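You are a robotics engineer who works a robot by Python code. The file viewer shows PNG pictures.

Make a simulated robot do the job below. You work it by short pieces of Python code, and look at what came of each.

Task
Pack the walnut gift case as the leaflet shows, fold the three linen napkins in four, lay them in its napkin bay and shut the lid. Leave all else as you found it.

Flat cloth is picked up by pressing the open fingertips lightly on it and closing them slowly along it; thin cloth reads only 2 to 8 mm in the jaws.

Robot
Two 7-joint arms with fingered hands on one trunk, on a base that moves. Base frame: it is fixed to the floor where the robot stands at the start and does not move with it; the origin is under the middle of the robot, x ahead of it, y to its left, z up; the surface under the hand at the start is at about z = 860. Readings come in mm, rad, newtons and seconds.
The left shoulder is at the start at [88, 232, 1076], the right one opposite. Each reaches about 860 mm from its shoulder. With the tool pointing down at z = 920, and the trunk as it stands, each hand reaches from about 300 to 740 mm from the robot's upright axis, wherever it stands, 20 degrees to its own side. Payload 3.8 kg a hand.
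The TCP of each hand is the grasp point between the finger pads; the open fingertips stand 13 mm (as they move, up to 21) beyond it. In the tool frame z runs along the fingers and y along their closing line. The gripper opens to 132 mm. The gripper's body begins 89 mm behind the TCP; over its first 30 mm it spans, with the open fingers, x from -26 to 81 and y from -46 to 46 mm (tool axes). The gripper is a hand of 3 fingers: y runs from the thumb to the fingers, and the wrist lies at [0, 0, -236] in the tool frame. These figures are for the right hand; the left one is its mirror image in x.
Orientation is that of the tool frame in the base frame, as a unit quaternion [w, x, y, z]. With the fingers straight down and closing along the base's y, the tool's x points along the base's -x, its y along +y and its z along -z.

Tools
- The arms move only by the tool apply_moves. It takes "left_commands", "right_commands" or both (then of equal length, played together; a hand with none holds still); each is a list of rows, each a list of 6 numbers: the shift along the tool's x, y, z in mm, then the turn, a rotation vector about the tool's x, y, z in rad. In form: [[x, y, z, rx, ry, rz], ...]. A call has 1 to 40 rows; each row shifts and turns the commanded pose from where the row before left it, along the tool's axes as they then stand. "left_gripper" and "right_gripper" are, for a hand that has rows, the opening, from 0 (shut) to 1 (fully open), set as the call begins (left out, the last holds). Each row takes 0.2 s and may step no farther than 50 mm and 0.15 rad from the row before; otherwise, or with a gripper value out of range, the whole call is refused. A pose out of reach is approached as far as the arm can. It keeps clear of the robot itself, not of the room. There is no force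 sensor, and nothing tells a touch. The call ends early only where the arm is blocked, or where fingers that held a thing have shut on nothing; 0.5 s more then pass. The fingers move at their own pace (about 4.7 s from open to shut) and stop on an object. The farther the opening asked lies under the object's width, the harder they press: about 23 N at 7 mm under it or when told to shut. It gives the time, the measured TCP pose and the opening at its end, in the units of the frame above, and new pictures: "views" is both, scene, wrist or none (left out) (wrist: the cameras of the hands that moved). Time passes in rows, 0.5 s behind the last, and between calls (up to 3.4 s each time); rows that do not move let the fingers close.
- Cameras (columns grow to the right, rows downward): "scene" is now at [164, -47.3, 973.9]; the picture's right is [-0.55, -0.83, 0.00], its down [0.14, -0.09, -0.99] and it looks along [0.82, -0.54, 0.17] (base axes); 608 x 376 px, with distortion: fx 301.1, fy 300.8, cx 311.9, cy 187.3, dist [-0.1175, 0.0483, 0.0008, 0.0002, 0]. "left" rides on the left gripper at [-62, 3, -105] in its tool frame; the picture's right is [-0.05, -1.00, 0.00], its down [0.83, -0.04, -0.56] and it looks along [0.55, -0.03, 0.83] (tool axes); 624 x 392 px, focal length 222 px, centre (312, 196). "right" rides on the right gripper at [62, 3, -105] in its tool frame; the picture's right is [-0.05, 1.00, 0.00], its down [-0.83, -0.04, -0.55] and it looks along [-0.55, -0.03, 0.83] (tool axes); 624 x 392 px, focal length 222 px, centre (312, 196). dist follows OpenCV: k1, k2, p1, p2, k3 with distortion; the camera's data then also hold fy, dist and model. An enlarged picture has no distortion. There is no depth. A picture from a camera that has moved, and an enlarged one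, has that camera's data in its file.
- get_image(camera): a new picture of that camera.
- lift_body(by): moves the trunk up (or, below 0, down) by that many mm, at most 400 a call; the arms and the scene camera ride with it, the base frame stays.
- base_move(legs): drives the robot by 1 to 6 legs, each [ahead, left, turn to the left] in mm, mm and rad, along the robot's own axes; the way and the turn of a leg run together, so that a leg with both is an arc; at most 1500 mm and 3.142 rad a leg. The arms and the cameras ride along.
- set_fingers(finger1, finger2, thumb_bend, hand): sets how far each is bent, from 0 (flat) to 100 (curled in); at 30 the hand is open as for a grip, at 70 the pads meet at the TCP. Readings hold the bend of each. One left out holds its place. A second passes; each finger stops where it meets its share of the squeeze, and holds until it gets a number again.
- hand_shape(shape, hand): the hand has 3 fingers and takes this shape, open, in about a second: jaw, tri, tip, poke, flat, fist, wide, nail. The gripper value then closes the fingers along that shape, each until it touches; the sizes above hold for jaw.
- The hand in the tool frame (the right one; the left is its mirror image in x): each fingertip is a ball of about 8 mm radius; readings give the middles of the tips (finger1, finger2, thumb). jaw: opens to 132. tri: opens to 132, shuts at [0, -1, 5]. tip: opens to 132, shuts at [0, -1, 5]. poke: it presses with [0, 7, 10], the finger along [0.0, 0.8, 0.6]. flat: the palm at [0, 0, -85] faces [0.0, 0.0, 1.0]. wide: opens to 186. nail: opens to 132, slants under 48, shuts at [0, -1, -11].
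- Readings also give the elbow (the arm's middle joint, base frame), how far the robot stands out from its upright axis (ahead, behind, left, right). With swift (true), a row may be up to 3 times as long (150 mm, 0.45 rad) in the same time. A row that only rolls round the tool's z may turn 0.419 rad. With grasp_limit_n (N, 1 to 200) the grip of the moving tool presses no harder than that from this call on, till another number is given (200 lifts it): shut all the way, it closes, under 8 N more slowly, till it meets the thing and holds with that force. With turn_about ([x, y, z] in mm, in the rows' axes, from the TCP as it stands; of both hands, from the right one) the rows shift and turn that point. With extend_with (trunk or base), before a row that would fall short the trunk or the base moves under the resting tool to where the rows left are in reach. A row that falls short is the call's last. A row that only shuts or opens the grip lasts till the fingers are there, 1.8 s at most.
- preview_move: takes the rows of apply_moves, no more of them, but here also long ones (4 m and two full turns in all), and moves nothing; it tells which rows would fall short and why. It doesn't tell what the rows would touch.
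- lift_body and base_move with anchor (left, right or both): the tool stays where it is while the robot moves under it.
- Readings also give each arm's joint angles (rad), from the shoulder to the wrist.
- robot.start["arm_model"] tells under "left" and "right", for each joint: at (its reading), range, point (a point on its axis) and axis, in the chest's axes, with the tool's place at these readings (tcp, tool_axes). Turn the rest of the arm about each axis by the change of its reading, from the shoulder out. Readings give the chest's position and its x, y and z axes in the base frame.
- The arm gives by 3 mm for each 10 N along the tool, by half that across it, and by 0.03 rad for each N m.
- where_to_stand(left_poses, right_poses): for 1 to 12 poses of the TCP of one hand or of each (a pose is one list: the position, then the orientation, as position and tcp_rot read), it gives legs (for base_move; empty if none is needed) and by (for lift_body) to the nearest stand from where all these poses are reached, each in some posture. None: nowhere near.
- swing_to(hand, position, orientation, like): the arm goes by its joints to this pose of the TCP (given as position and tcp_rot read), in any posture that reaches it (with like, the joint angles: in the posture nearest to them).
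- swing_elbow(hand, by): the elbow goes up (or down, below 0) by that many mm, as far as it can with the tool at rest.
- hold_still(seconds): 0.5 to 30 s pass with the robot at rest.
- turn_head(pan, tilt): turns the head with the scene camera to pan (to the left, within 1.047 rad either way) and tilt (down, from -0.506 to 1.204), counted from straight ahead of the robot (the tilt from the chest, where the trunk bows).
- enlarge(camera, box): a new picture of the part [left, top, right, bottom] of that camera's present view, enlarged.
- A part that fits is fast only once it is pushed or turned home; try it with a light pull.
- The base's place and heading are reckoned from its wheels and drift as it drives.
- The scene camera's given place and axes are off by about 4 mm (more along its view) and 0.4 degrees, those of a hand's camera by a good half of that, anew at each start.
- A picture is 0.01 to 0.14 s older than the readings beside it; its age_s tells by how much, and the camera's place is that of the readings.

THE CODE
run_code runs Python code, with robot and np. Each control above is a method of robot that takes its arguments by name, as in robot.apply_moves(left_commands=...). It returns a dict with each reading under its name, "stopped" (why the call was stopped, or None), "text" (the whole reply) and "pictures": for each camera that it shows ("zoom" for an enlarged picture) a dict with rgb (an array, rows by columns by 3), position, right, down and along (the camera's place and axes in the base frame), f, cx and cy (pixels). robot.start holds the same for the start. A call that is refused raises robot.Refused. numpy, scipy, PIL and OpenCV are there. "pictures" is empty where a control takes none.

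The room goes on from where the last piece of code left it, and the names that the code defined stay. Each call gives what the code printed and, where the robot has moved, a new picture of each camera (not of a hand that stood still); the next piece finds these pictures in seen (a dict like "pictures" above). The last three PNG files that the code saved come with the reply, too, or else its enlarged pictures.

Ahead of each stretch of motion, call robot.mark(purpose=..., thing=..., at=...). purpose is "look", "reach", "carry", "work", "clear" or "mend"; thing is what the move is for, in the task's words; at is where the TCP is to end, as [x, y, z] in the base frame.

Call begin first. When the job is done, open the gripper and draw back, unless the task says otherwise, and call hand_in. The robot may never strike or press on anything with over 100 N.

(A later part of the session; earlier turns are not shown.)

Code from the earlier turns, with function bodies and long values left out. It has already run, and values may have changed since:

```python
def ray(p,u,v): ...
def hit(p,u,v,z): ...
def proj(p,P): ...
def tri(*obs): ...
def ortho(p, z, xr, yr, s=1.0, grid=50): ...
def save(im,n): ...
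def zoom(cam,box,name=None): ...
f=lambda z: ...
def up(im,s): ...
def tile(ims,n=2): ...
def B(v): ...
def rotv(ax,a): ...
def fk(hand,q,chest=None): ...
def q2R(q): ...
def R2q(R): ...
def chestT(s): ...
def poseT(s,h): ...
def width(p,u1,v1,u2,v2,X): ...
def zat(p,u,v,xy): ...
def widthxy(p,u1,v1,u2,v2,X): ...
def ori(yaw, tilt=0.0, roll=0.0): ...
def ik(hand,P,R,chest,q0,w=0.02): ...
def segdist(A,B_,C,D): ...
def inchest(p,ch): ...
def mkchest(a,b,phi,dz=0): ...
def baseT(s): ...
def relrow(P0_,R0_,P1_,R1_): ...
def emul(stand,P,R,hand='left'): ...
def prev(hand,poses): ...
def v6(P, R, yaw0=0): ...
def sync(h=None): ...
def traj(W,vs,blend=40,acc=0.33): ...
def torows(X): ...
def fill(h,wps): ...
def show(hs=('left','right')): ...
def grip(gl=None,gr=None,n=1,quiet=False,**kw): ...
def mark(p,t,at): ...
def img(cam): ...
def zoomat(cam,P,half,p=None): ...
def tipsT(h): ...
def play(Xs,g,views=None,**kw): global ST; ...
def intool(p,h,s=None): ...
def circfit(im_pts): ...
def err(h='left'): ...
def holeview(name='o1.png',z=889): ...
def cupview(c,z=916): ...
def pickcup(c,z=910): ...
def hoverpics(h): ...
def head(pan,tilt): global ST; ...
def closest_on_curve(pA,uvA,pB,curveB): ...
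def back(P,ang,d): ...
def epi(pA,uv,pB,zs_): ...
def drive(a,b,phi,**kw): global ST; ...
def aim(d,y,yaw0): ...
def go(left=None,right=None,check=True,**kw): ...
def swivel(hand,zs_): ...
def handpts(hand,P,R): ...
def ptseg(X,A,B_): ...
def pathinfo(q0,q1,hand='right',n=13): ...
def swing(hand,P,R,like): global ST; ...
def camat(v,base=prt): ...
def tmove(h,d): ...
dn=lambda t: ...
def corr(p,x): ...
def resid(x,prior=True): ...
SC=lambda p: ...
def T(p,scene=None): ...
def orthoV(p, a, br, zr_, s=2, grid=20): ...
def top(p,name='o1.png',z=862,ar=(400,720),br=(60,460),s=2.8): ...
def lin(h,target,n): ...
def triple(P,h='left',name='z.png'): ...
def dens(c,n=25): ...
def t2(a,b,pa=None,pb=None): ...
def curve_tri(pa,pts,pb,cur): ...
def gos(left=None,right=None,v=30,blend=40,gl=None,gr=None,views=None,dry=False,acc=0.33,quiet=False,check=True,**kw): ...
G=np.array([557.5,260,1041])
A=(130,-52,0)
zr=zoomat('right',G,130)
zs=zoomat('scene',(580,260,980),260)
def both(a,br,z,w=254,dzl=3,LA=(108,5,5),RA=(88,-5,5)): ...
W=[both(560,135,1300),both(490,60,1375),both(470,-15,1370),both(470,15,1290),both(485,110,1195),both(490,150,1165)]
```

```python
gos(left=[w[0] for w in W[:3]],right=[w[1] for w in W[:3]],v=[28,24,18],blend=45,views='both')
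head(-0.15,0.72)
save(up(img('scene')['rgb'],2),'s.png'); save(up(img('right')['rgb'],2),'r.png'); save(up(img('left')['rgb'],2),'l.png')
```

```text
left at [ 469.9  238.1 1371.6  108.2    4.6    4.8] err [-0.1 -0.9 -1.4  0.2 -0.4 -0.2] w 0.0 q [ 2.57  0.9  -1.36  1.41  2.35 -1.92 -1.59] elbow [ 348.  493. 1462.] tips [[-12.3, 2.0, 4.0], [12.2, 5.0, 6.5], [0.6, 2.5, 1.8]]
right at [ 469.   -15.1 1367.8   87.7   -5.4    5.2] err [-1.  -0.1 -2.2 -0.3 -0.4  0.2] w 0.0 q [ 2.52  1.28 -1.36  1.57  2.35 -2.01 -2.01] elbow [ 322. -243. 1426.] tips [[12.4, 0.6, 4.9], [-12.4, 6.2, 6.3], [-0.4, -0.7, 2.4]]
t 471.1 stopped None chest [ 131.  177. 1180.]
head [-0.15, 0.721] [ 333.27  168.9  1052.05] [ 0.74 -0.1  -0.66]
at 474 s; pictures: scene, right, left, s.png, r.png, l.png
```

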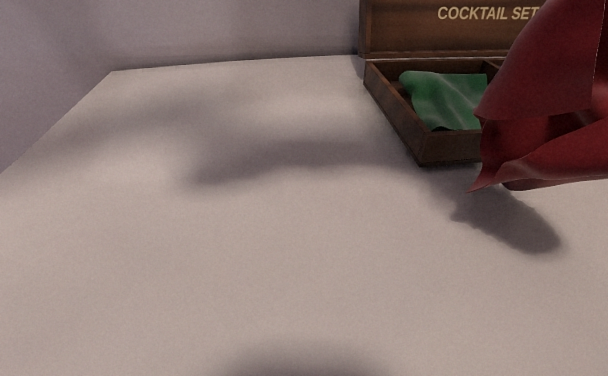

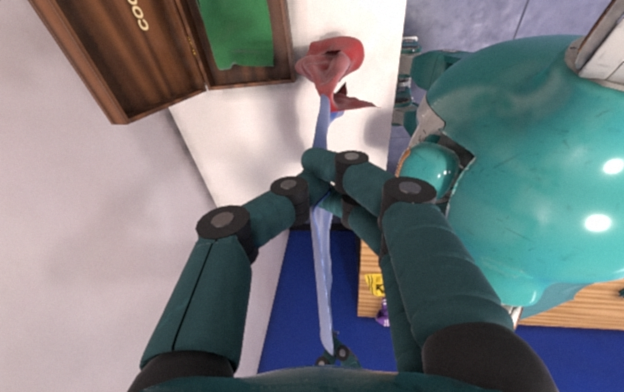

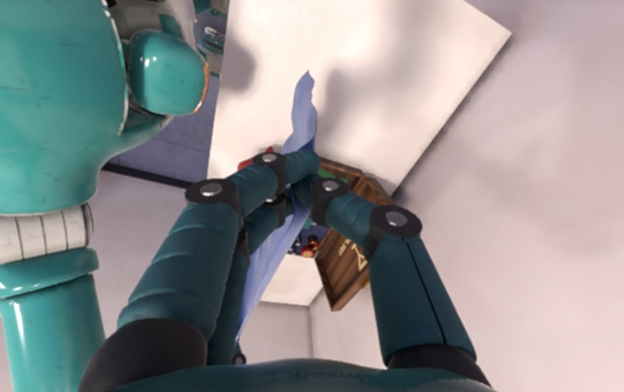

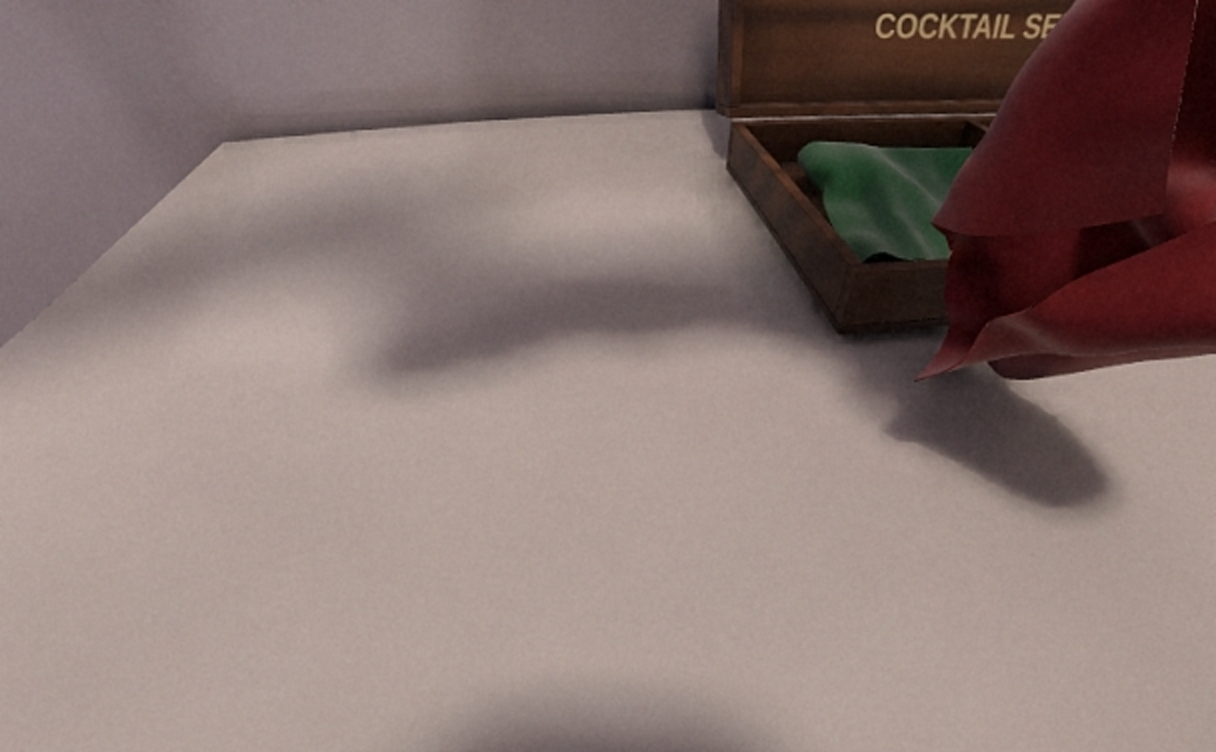

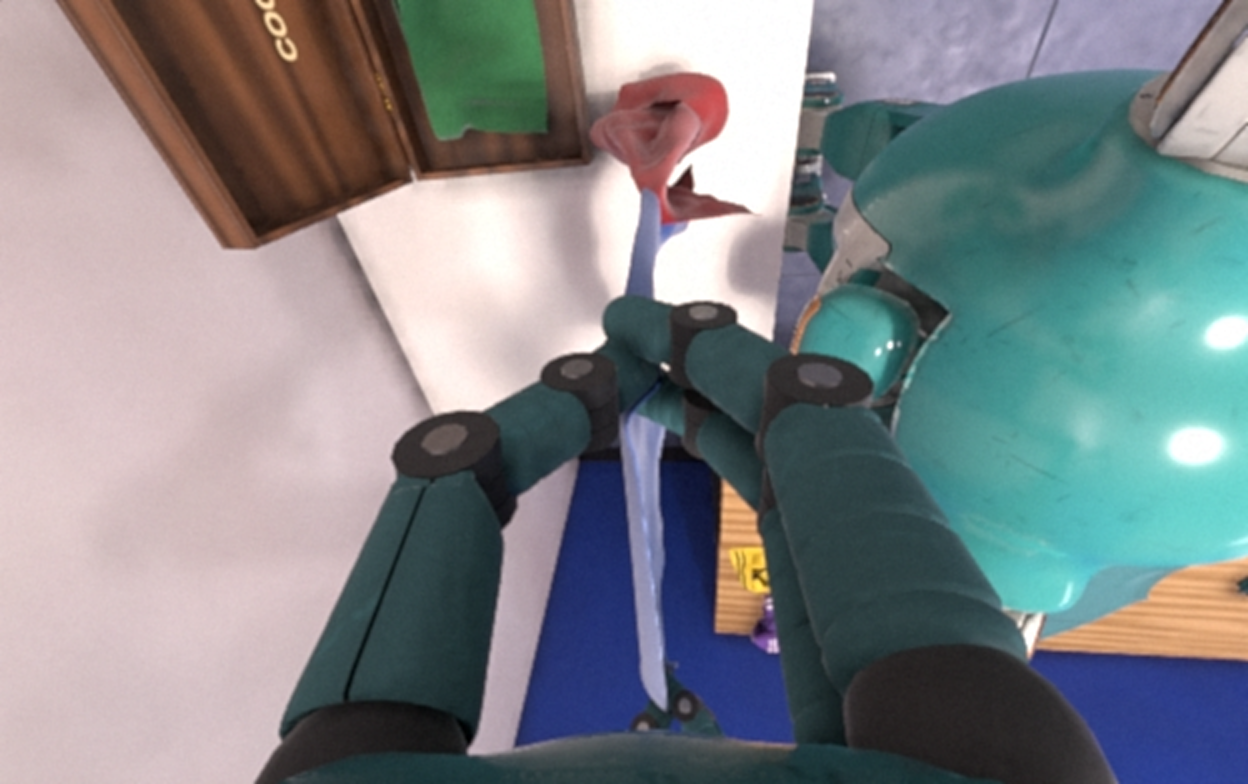

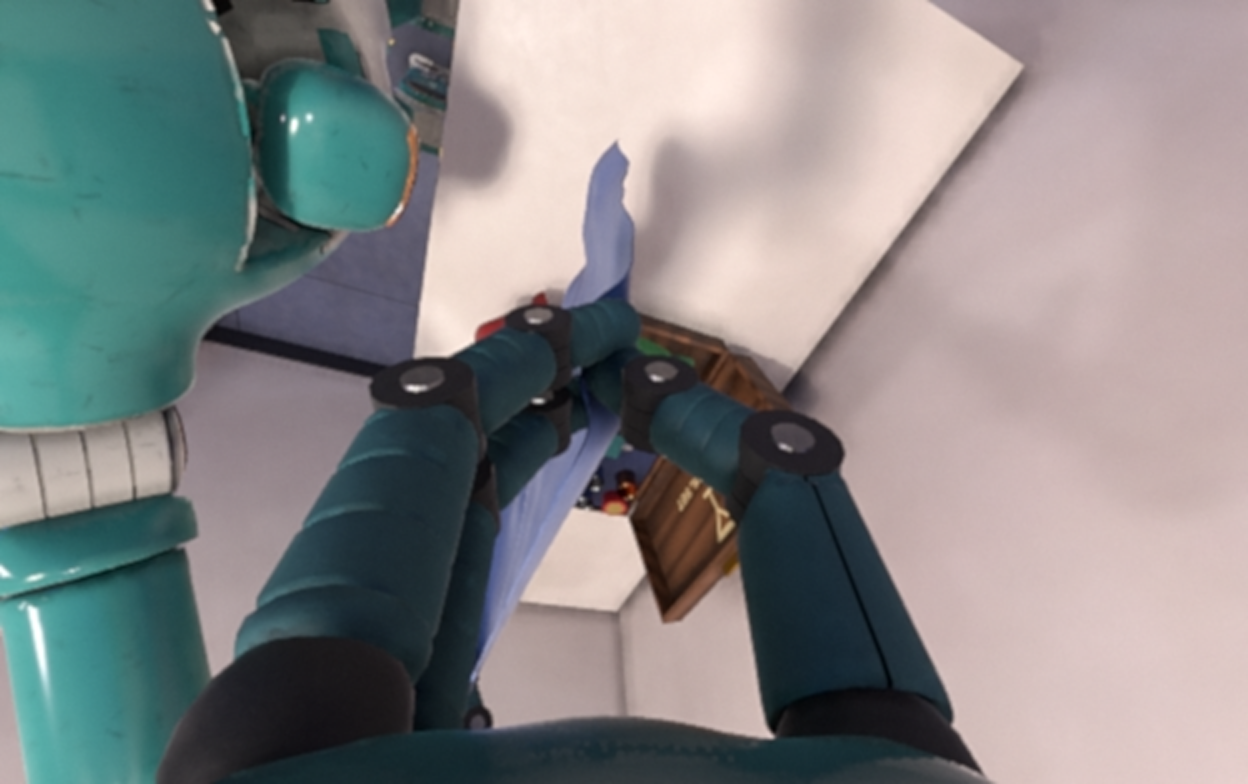

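```python
W=[both(472,-15,1305),both(478,70,1225),both(490,150,1165)]
gos(left=[w[0] for w in W],right=[w[1] for w in W],v=[18,18,16],blend=30,views='both')
head(0.1,0.72)
save(up(img('scene')['rgb'],2),'s.png'); save(up(img('right')['rgb'],2),'r.png'); save(up(img('left')['rgb'],2),'l.png')
```

```text
left at [ 490.   403.5 1167.6  108.2    4.8    5. ] err [-0.  -0.5 -0.4  0.2 -0.2 -0. ] w 0.0 q [ 2.19  1.5  -1.46  2.12  2.1  -1.58 -1.74] elbow [ 304.  665. 1354.] tips [[-12.3, 2.0, 4.0], [12.2, 5.0, 6.5], [0.6, 2.5, 1.8]]
right at [ 489.8  150.7 1163.7   87.8   -5.1    5.3] err [-0.2  0.7 -1.3 -0.2 -0.1  0.3] w 0.0 q [ 2.31  0.96 -1.48  1.95  2.14 -1.4  -1.64] elbow [ 408. -162. 1402.] tips [[12.4, 0.6, 4.9], [-12.4, 6.2, 6.3], [-0.4, -0.7, 2.4]]
t 477.5 stopped None chest [ 131.  177. 1179.]
head [0.099, 0.721] [ 333.2   189.3  1051.45] [ 0.75  0.09 -0.66]
at 479 s; pictures: scene, right, left, s.png, r.png, l.png
```

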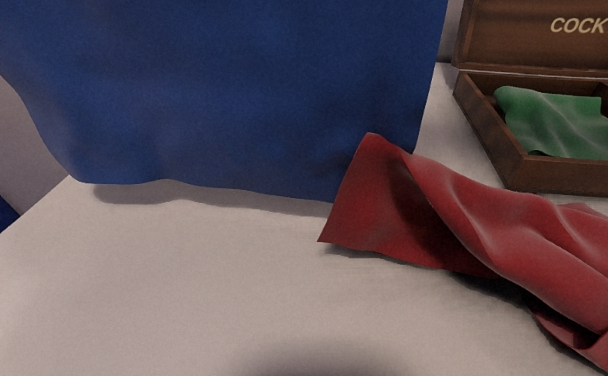

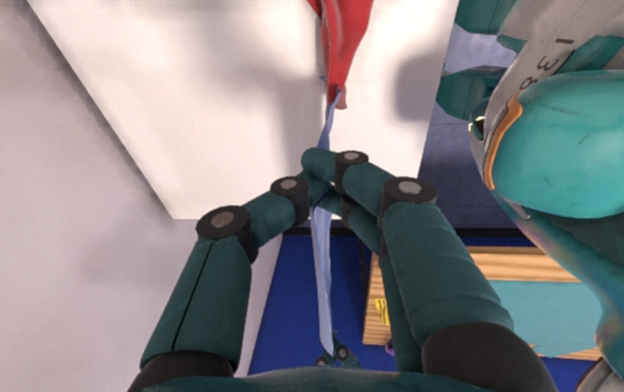

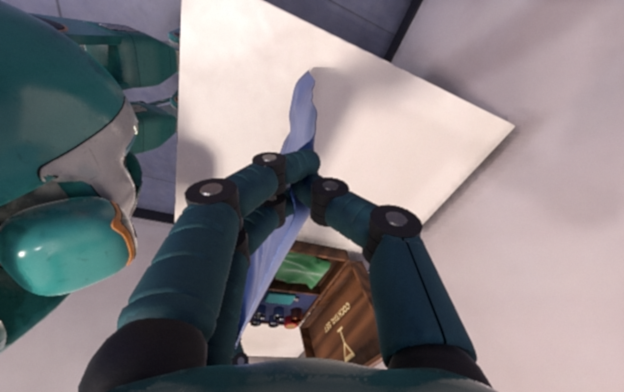

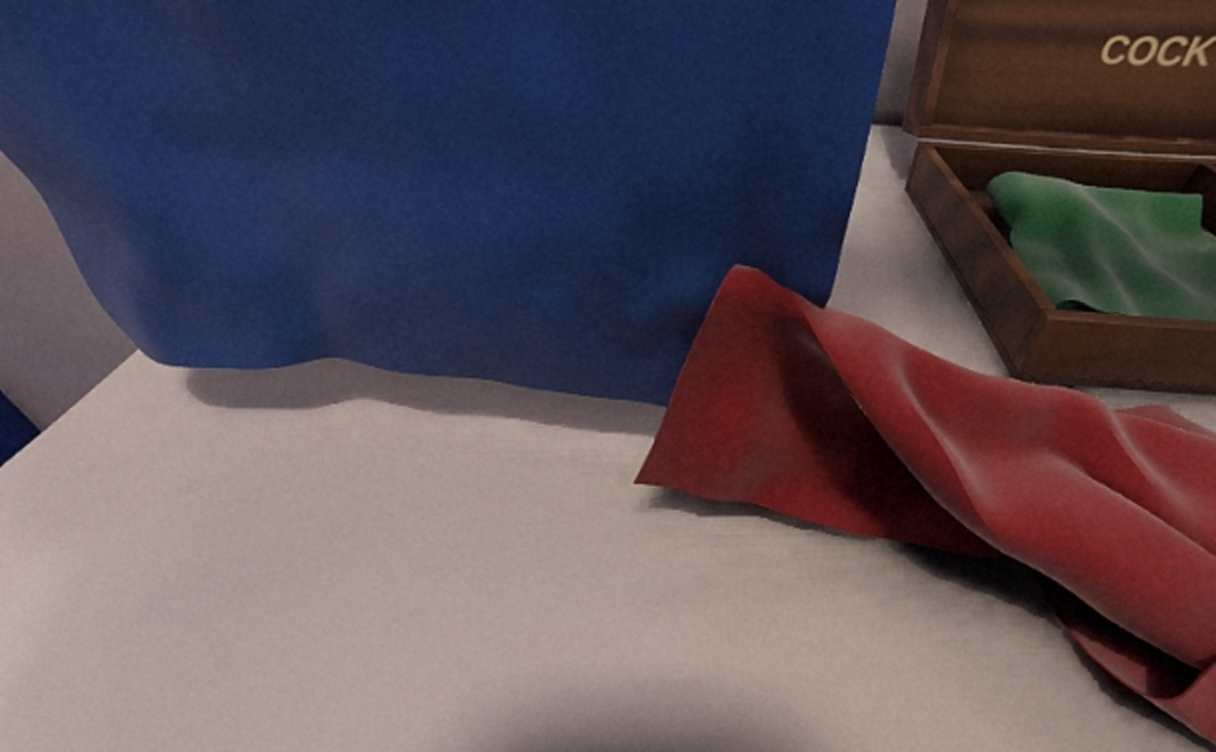

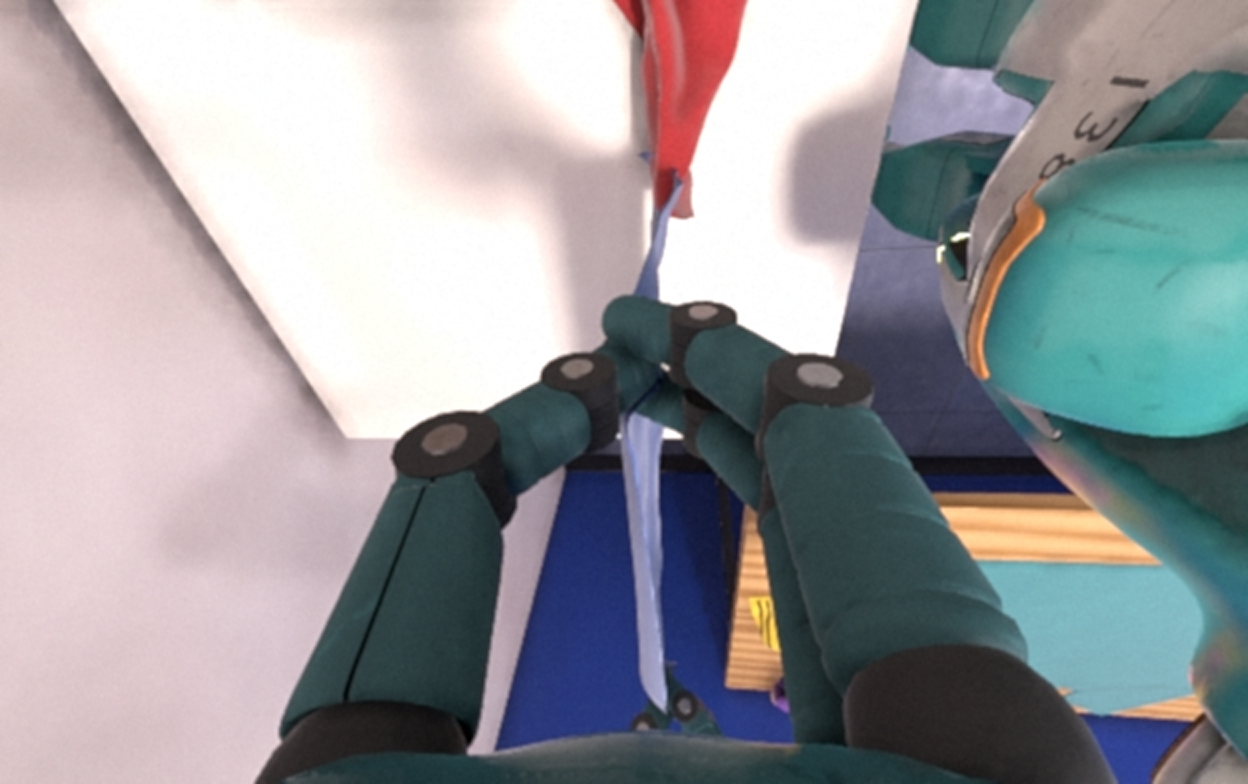

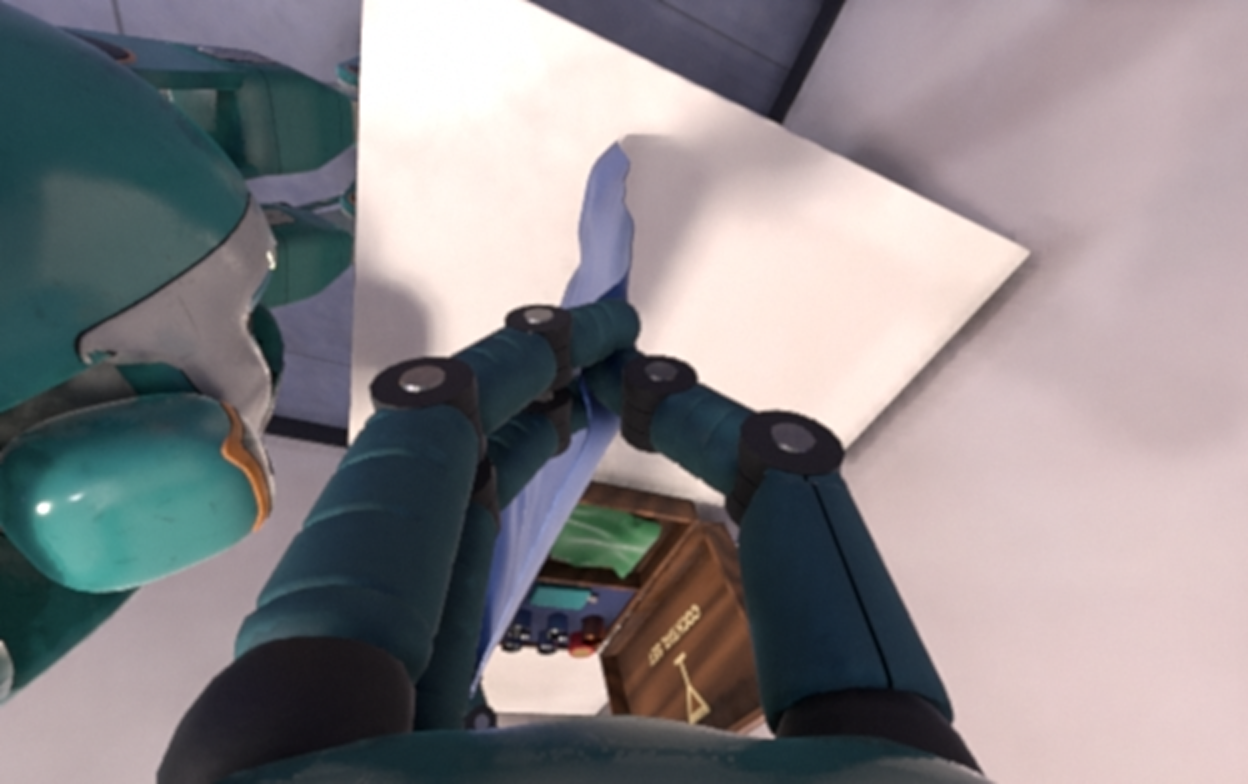

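```python
LA=(100,5,0); RA=(88,-5,0)
W=[both(600,180,1172,LA=LA,RA=RA),both(700,182,1172,LA=(100,12,10),RA=(88,-12,10)),both(655,176,1152,LA=LA,RA=RA)]
gos(left=[w[0] for w in W],right=[w[1] for w in W],v=[24,20,12],blend=[30,12],views='both')
save(up(img('scene')['rgb'],2),'s.png'); save(up(img('right')['rgb'],2),'r.png'); save(up(img('left')['rgb'],2),'l.png')
```

```text
left at [ 654.4  429.7 1154.2  100.2    4.7   -0.1] err [-0.6 -0.3 -0.8  0.2 -0.3 -0.1] w 0.0 q [ 2.03  1.15 -1.54  1.36  2.03 -1.66 -2.33] elbow [ 397.  598. 1336.] tips [[-12.3, 2.0, 4.0], [12.2, 5.0, 6.5], [0.6, 2.5, 1.8]]
right at [ 654.9  175.3 1150.9   88.1   -5.     0.2] err [-0.1 -0.7 -1.1  0.1 -0.   0.2] w 0.0 q [ 2.14  0.63 -1.54  1.14  2.1  -1.57 -2.14] elbow [ 464.  -74. 1349.] tips [[12.4, 0.6, 4.9], [-12.4, 6.2, 6.3], [-0.4, -0.7, 2.4]]
t 482.8 stopped None chest [ 131.  177. 1180.]
at 484 s; pictures: scene, right, left, s.png, r.png, l.png
```

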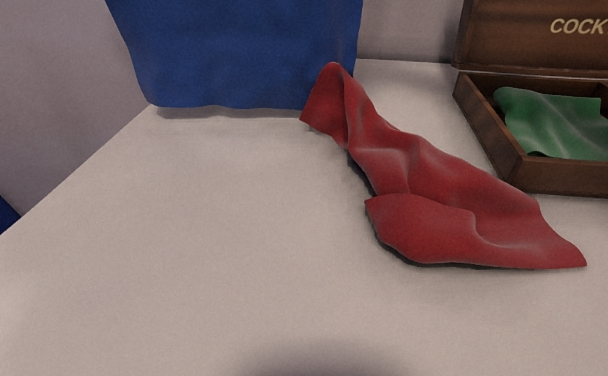

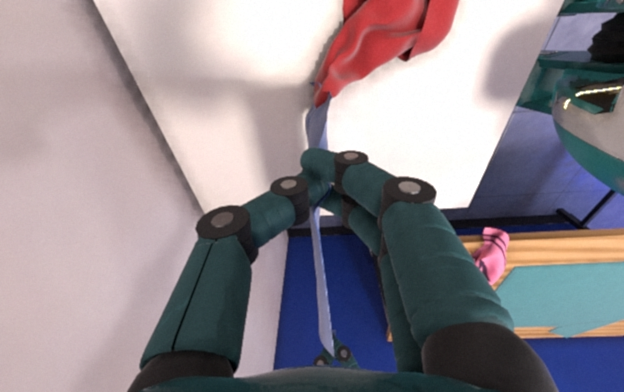

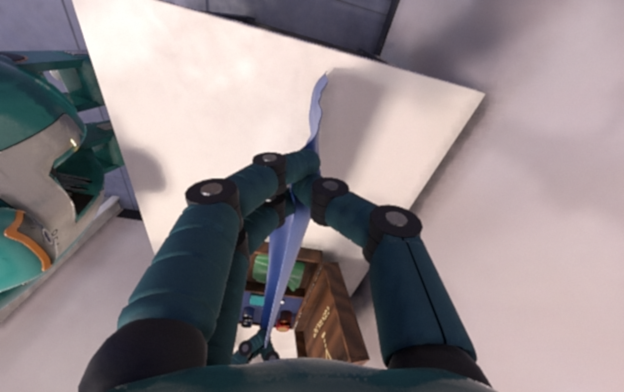

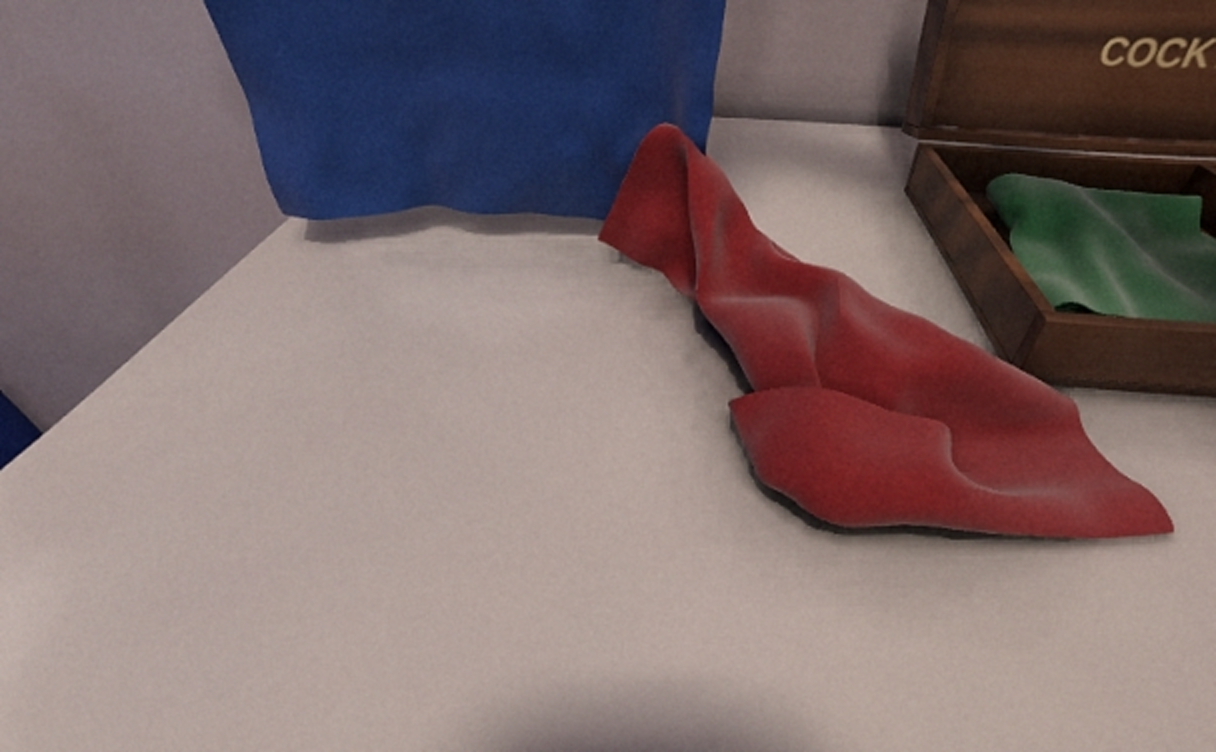

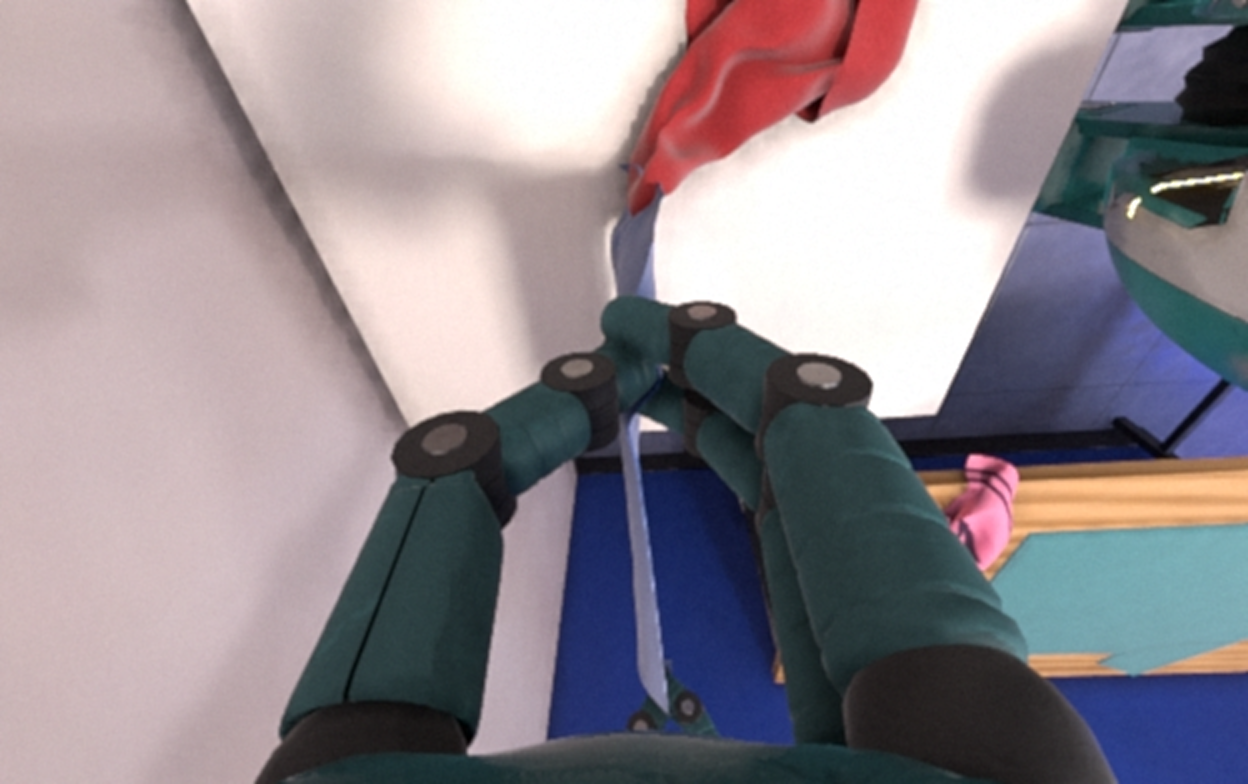

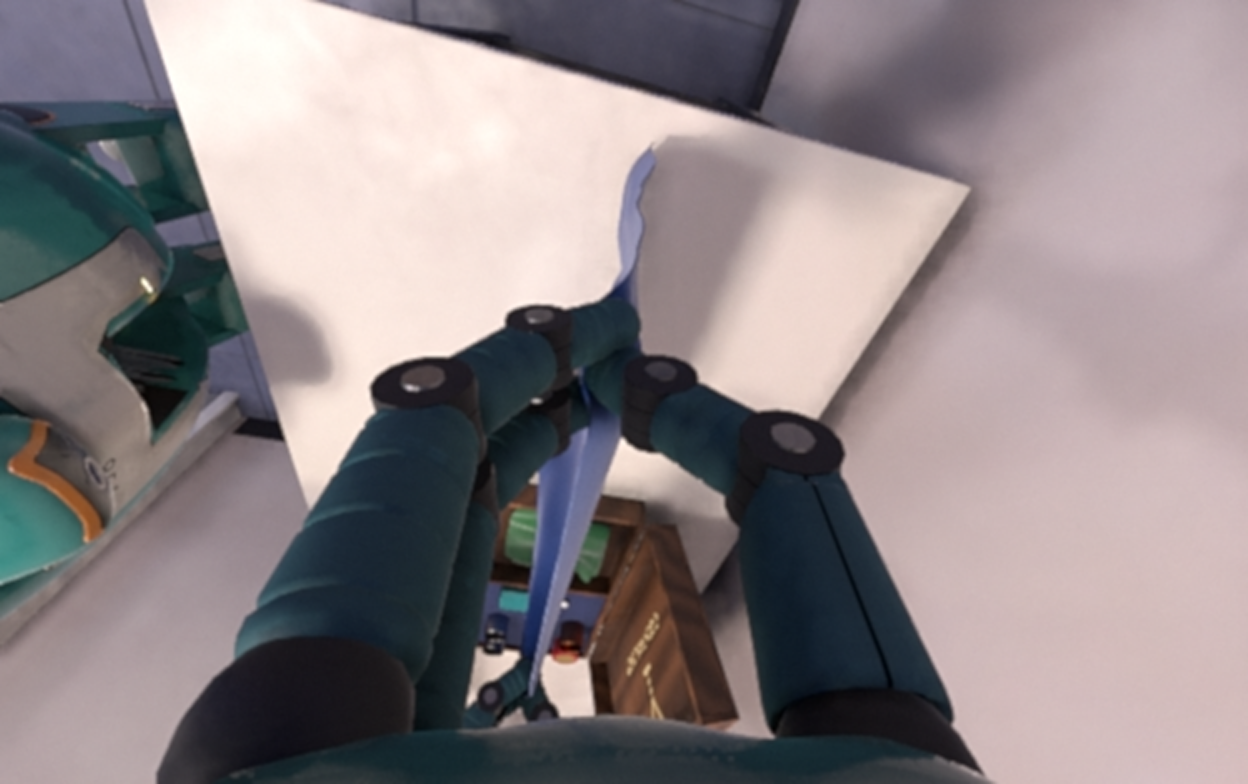

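```python
W=[both(654,176,1140,LA=LA,RA=RA),both(627,176,1116,LA=LA,RA=RA),both(489,176,985,LA=(100,5,4),RA=(88,-5,4)),both(532,176,972,LA=LA,RA=RA),both(577,176,945,LA=(100,7,-5),RA=(88,-7,-5))]
gos(left=[w[0] for w in W],right=[w[1] for w in W],v=[10,14,18,14,14],blend=[8,15,8,15],views='both')
ps=img('scene')
save(up(ps['rgb'],2),'s.png'); save(tile([ortho(p,863,(460,720),(100,480),2,20) for p in(img('left'),img('right'))]),'o.png')
```

```text
left at [576.4 429.5 947.3 100.1   6.9  -5. ] err [-0.6 -0.5 -0.7  0.1 -0.1  0. ] w 0.0 q [ 1.71  1.3  -1.64  1.84  1.89 -1.22 -2.18] elbow [ 378.  653. 1264.] tips [[-12.3, 2.0, 4.0], [12.2, 5.0, 6.5], [0.6, 2.5, 1.8]]
right at [577.1 176.4 943.2  87.6  -7.3  -4.6] err [ 0.1  0.4 -1.8 -0.4 -0.3  0.4] w 0.0 q [ 1.89  0.7  -1.68  1.65  1.93 -1.13 -1.87] elbow [ 487. -118. 1270.] tips [[12.4, 0.6, 4.9], [-12.4, 6.2, 6.3], [-0.4, -0.7, 2.4]]
t 488.6 stopped None chest [ 131.  177. 1179.]
at 489 s; pictures: scene, right, left, s.png, o.png
```

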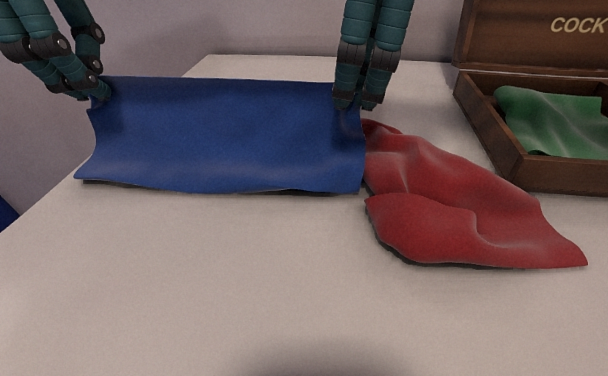

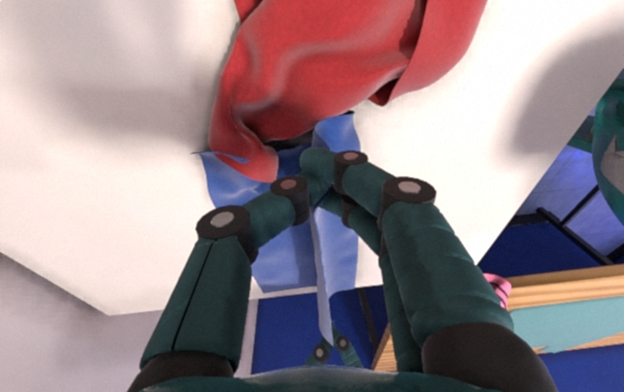

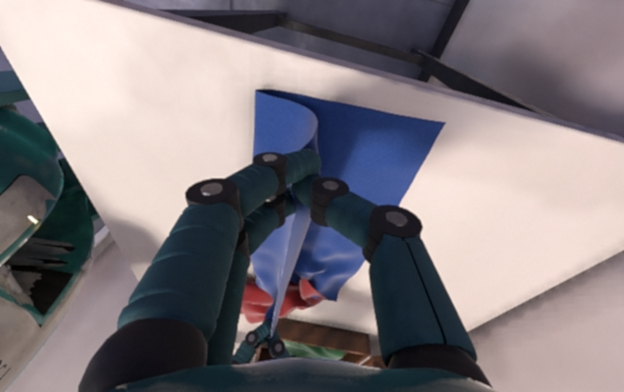

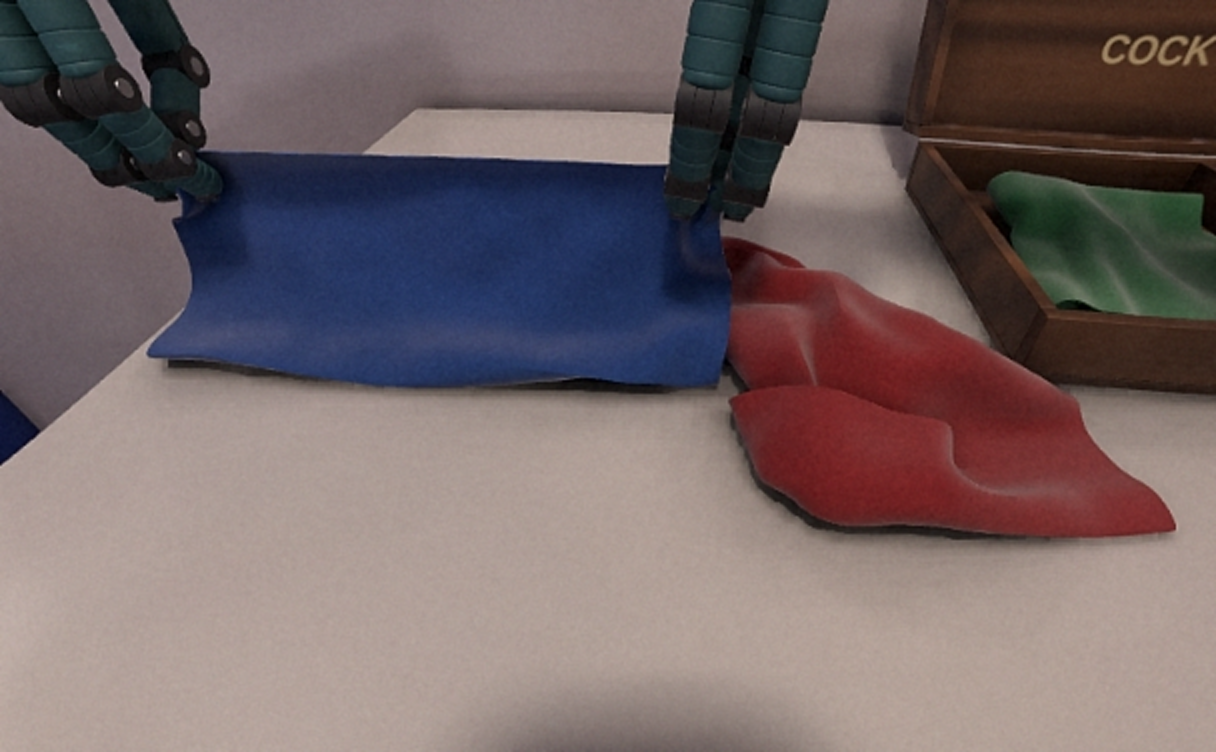

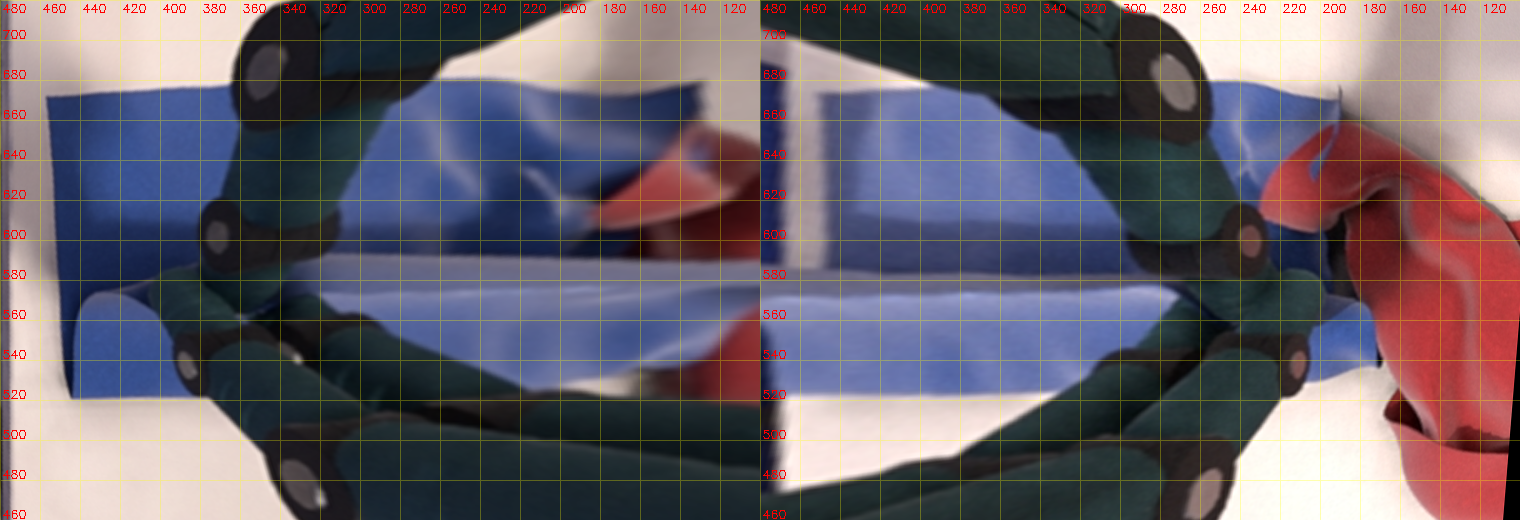

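```python
pl=img('left'); pr=img('right')
print('P',tri((pl,336,300),(pr,191,153)), 'R',hit(pl,444,123,862))
gos(left=[(625,437,918,100,8,-9),(657,441,887,100,9,-12)],right=[(627,183,925,88,-8,-9),(660,187,903,88,-8,-12)],v=[13,9],blend=15,views='both')
ps=img('scene')
save(up(ps['rgb'],2),'s.png'); save(tile([up(img('left')['rgb'],1),up(img('right')['rgb'],1)]),'h.png'); save(tile([ortho(p,865,(460,720),(100,480),2,20) for p in(img('left'),img('right'))]),'o.png')
```

```text
P (array([664.8 , 179.15, 885.16]), [0.4, 0.4]) R [672.03 456.1  862.  ]
left at [656.  441.2 886.8 100.3   8.9 -11.9] err [-1.   0.2 -0.2  0.3 -0.1  0.1] w 0.0 q [ 1.57  1.01 -1.62  1.25  2.03 -1.31 -2.54] elbow [ 436.  599. 1206.] tips [[-12.3, 2.0, 4.0], [12.2, 5.0, 6.5], [0.6, 2.5, 1.8]]
right at [660.  187.8 902.4  87.7  -8.1 -11.7] err [ 0.   0.8 -0.6 -0.3 -0.1  0.3] w 0.0 q [ 1.73  0.44 -1.6   0.99  2.04 -1.34 -2.29] elbow [ 501.  -53. 1199.] tips [[12.4, 0.6, 4.9], [-12.4, 6.2, 6.3], [-0.4, -0.7, 2.4]]
t 491.4 stopped None chest [ 131.  177. 1179.]
at 491 s; pictures: scene, right, left, s.png, h.png, o.png
```

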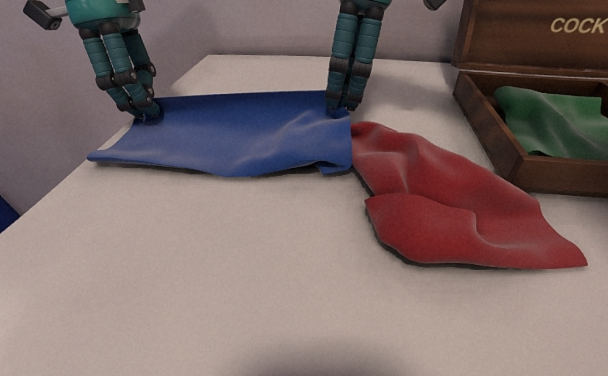

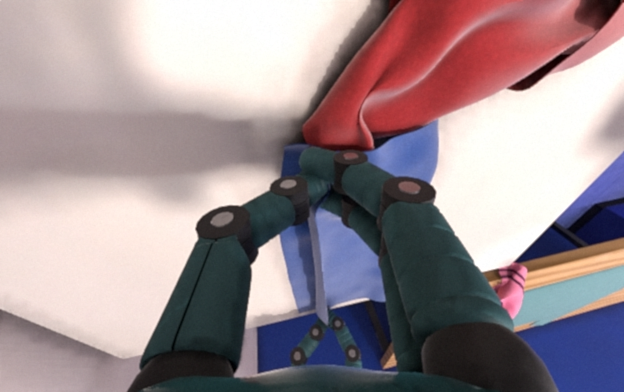

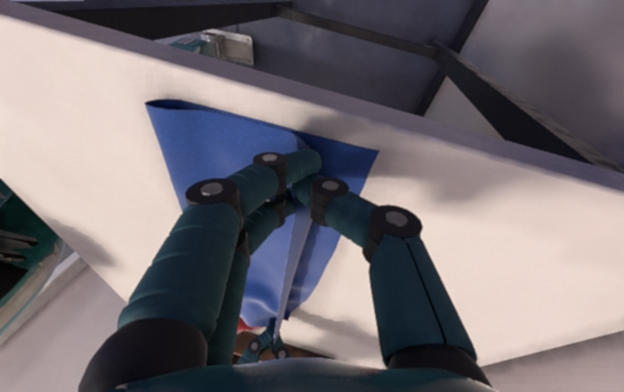

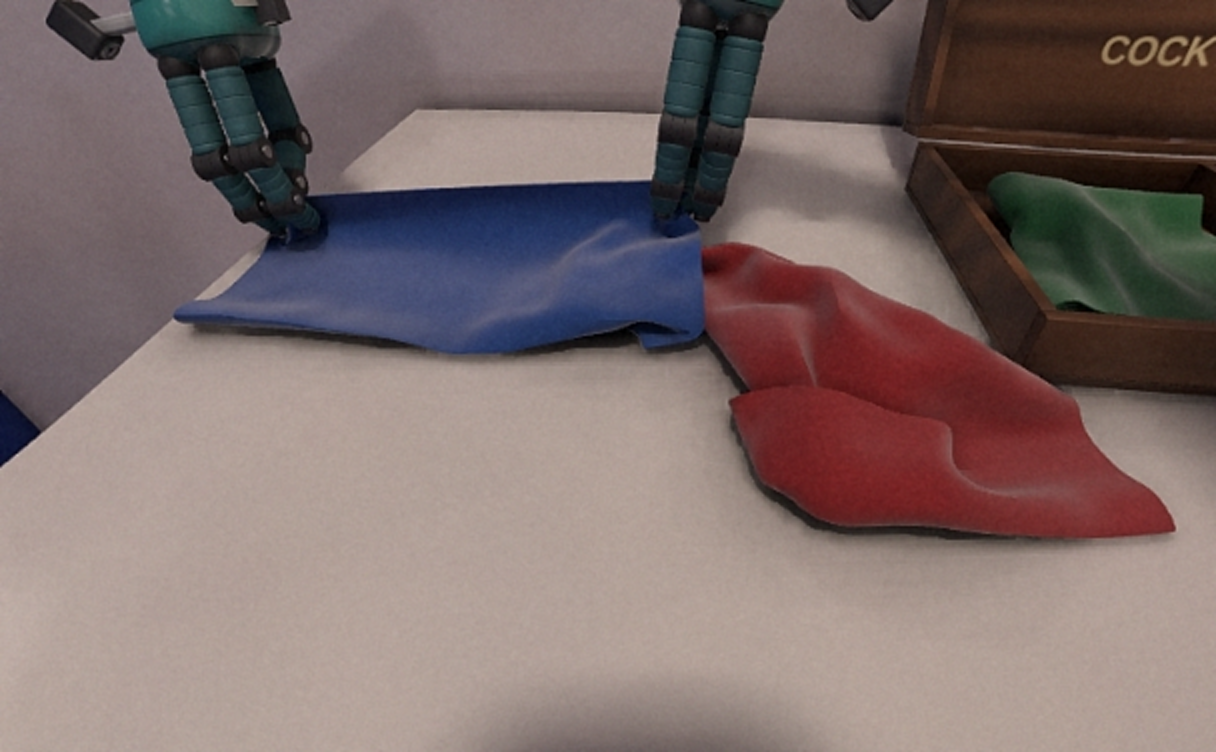

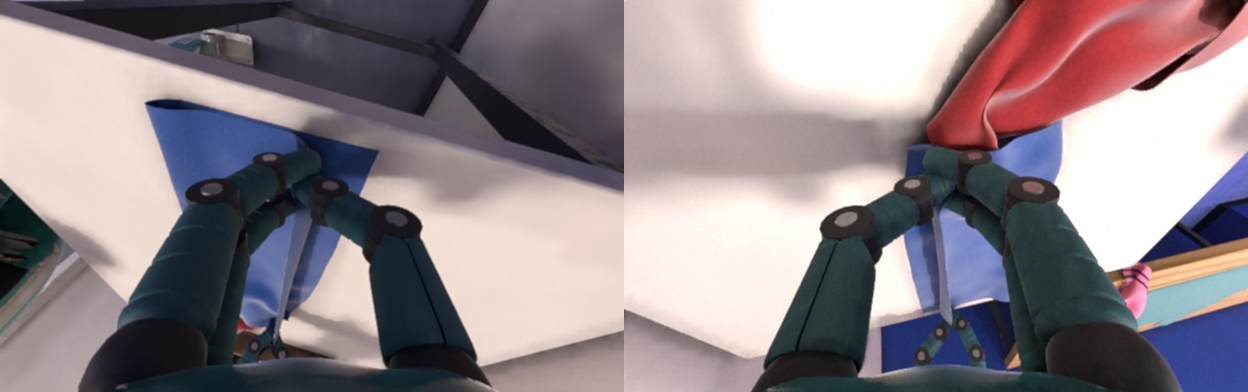

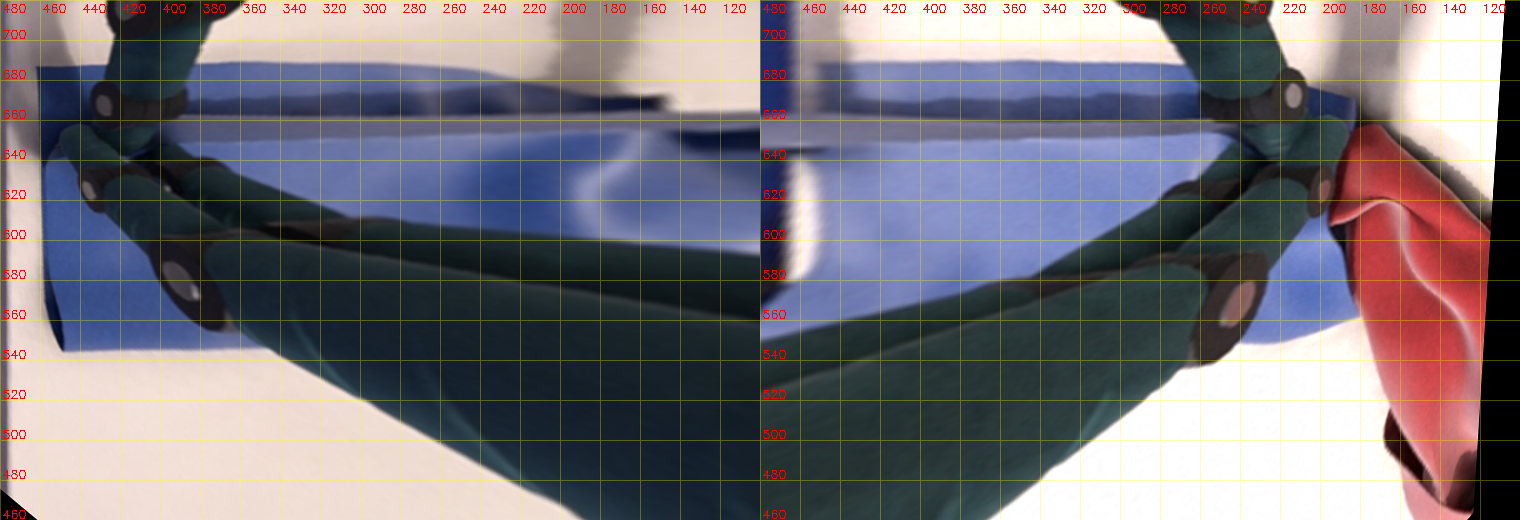

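```python
mark('clear','blue napkin',(660,430,980))
play({'left':lin('left',(688,445,888,100,9,-12),8),'right':lin('right',(690,187,904,88,-8,-12),8)},{'left':36,'right':36})
gos(left=[(692,445,925,100,9,-10),(640,440,1000,135,5,0)],right=[(694,186,940,88,-8,-10),(650,150,1020,88,-10,0)],v=[14,26],blend=20,views='both')
ps=img('scene')
save(up(zoomat('scene',(610,300,870),170)['rgb'],2),'s.png'); save(tile([ortho(p,865,(460,720),(100,480),2,20) for p in(img('left'),img('right'))]),'o.png')
```

```text
left at [639.6 440.3 999.4 134.9   5.   -0.1] err [-0.4  0.3 -0.6 -0.1  0.  -0.1] w 38.9 q [ 1.87  1.24 -1.71  1.68  1.88 -1.25 -1.62] elbow [ 391.  631. 1294.] tips [[-12.8, 25.6, 5.2], [12.3, 27.0, 5.2], [-0.6, -28.2, 4.3]]
right at [ 650.   149.4 1019.2   87.6  -10.2    0. ] err [-0.  -0.6 -0.8 -0.4 -0.2  0. ] w 38.5 q [ 1.93  0.77 -1.59  1.46  1.99 -1.25 -2.07] elbow [ 478. -136. 1291.] tips [[12.3, 25.3, 4.9], [-11.7, 26.8, 4.6], [0.2, -28.4, 3.7]]
t 496.1 stopped None chest [ 131.  177. 1179.]
at 496 s; pictures: scene, right, left, s.png, o.png
```

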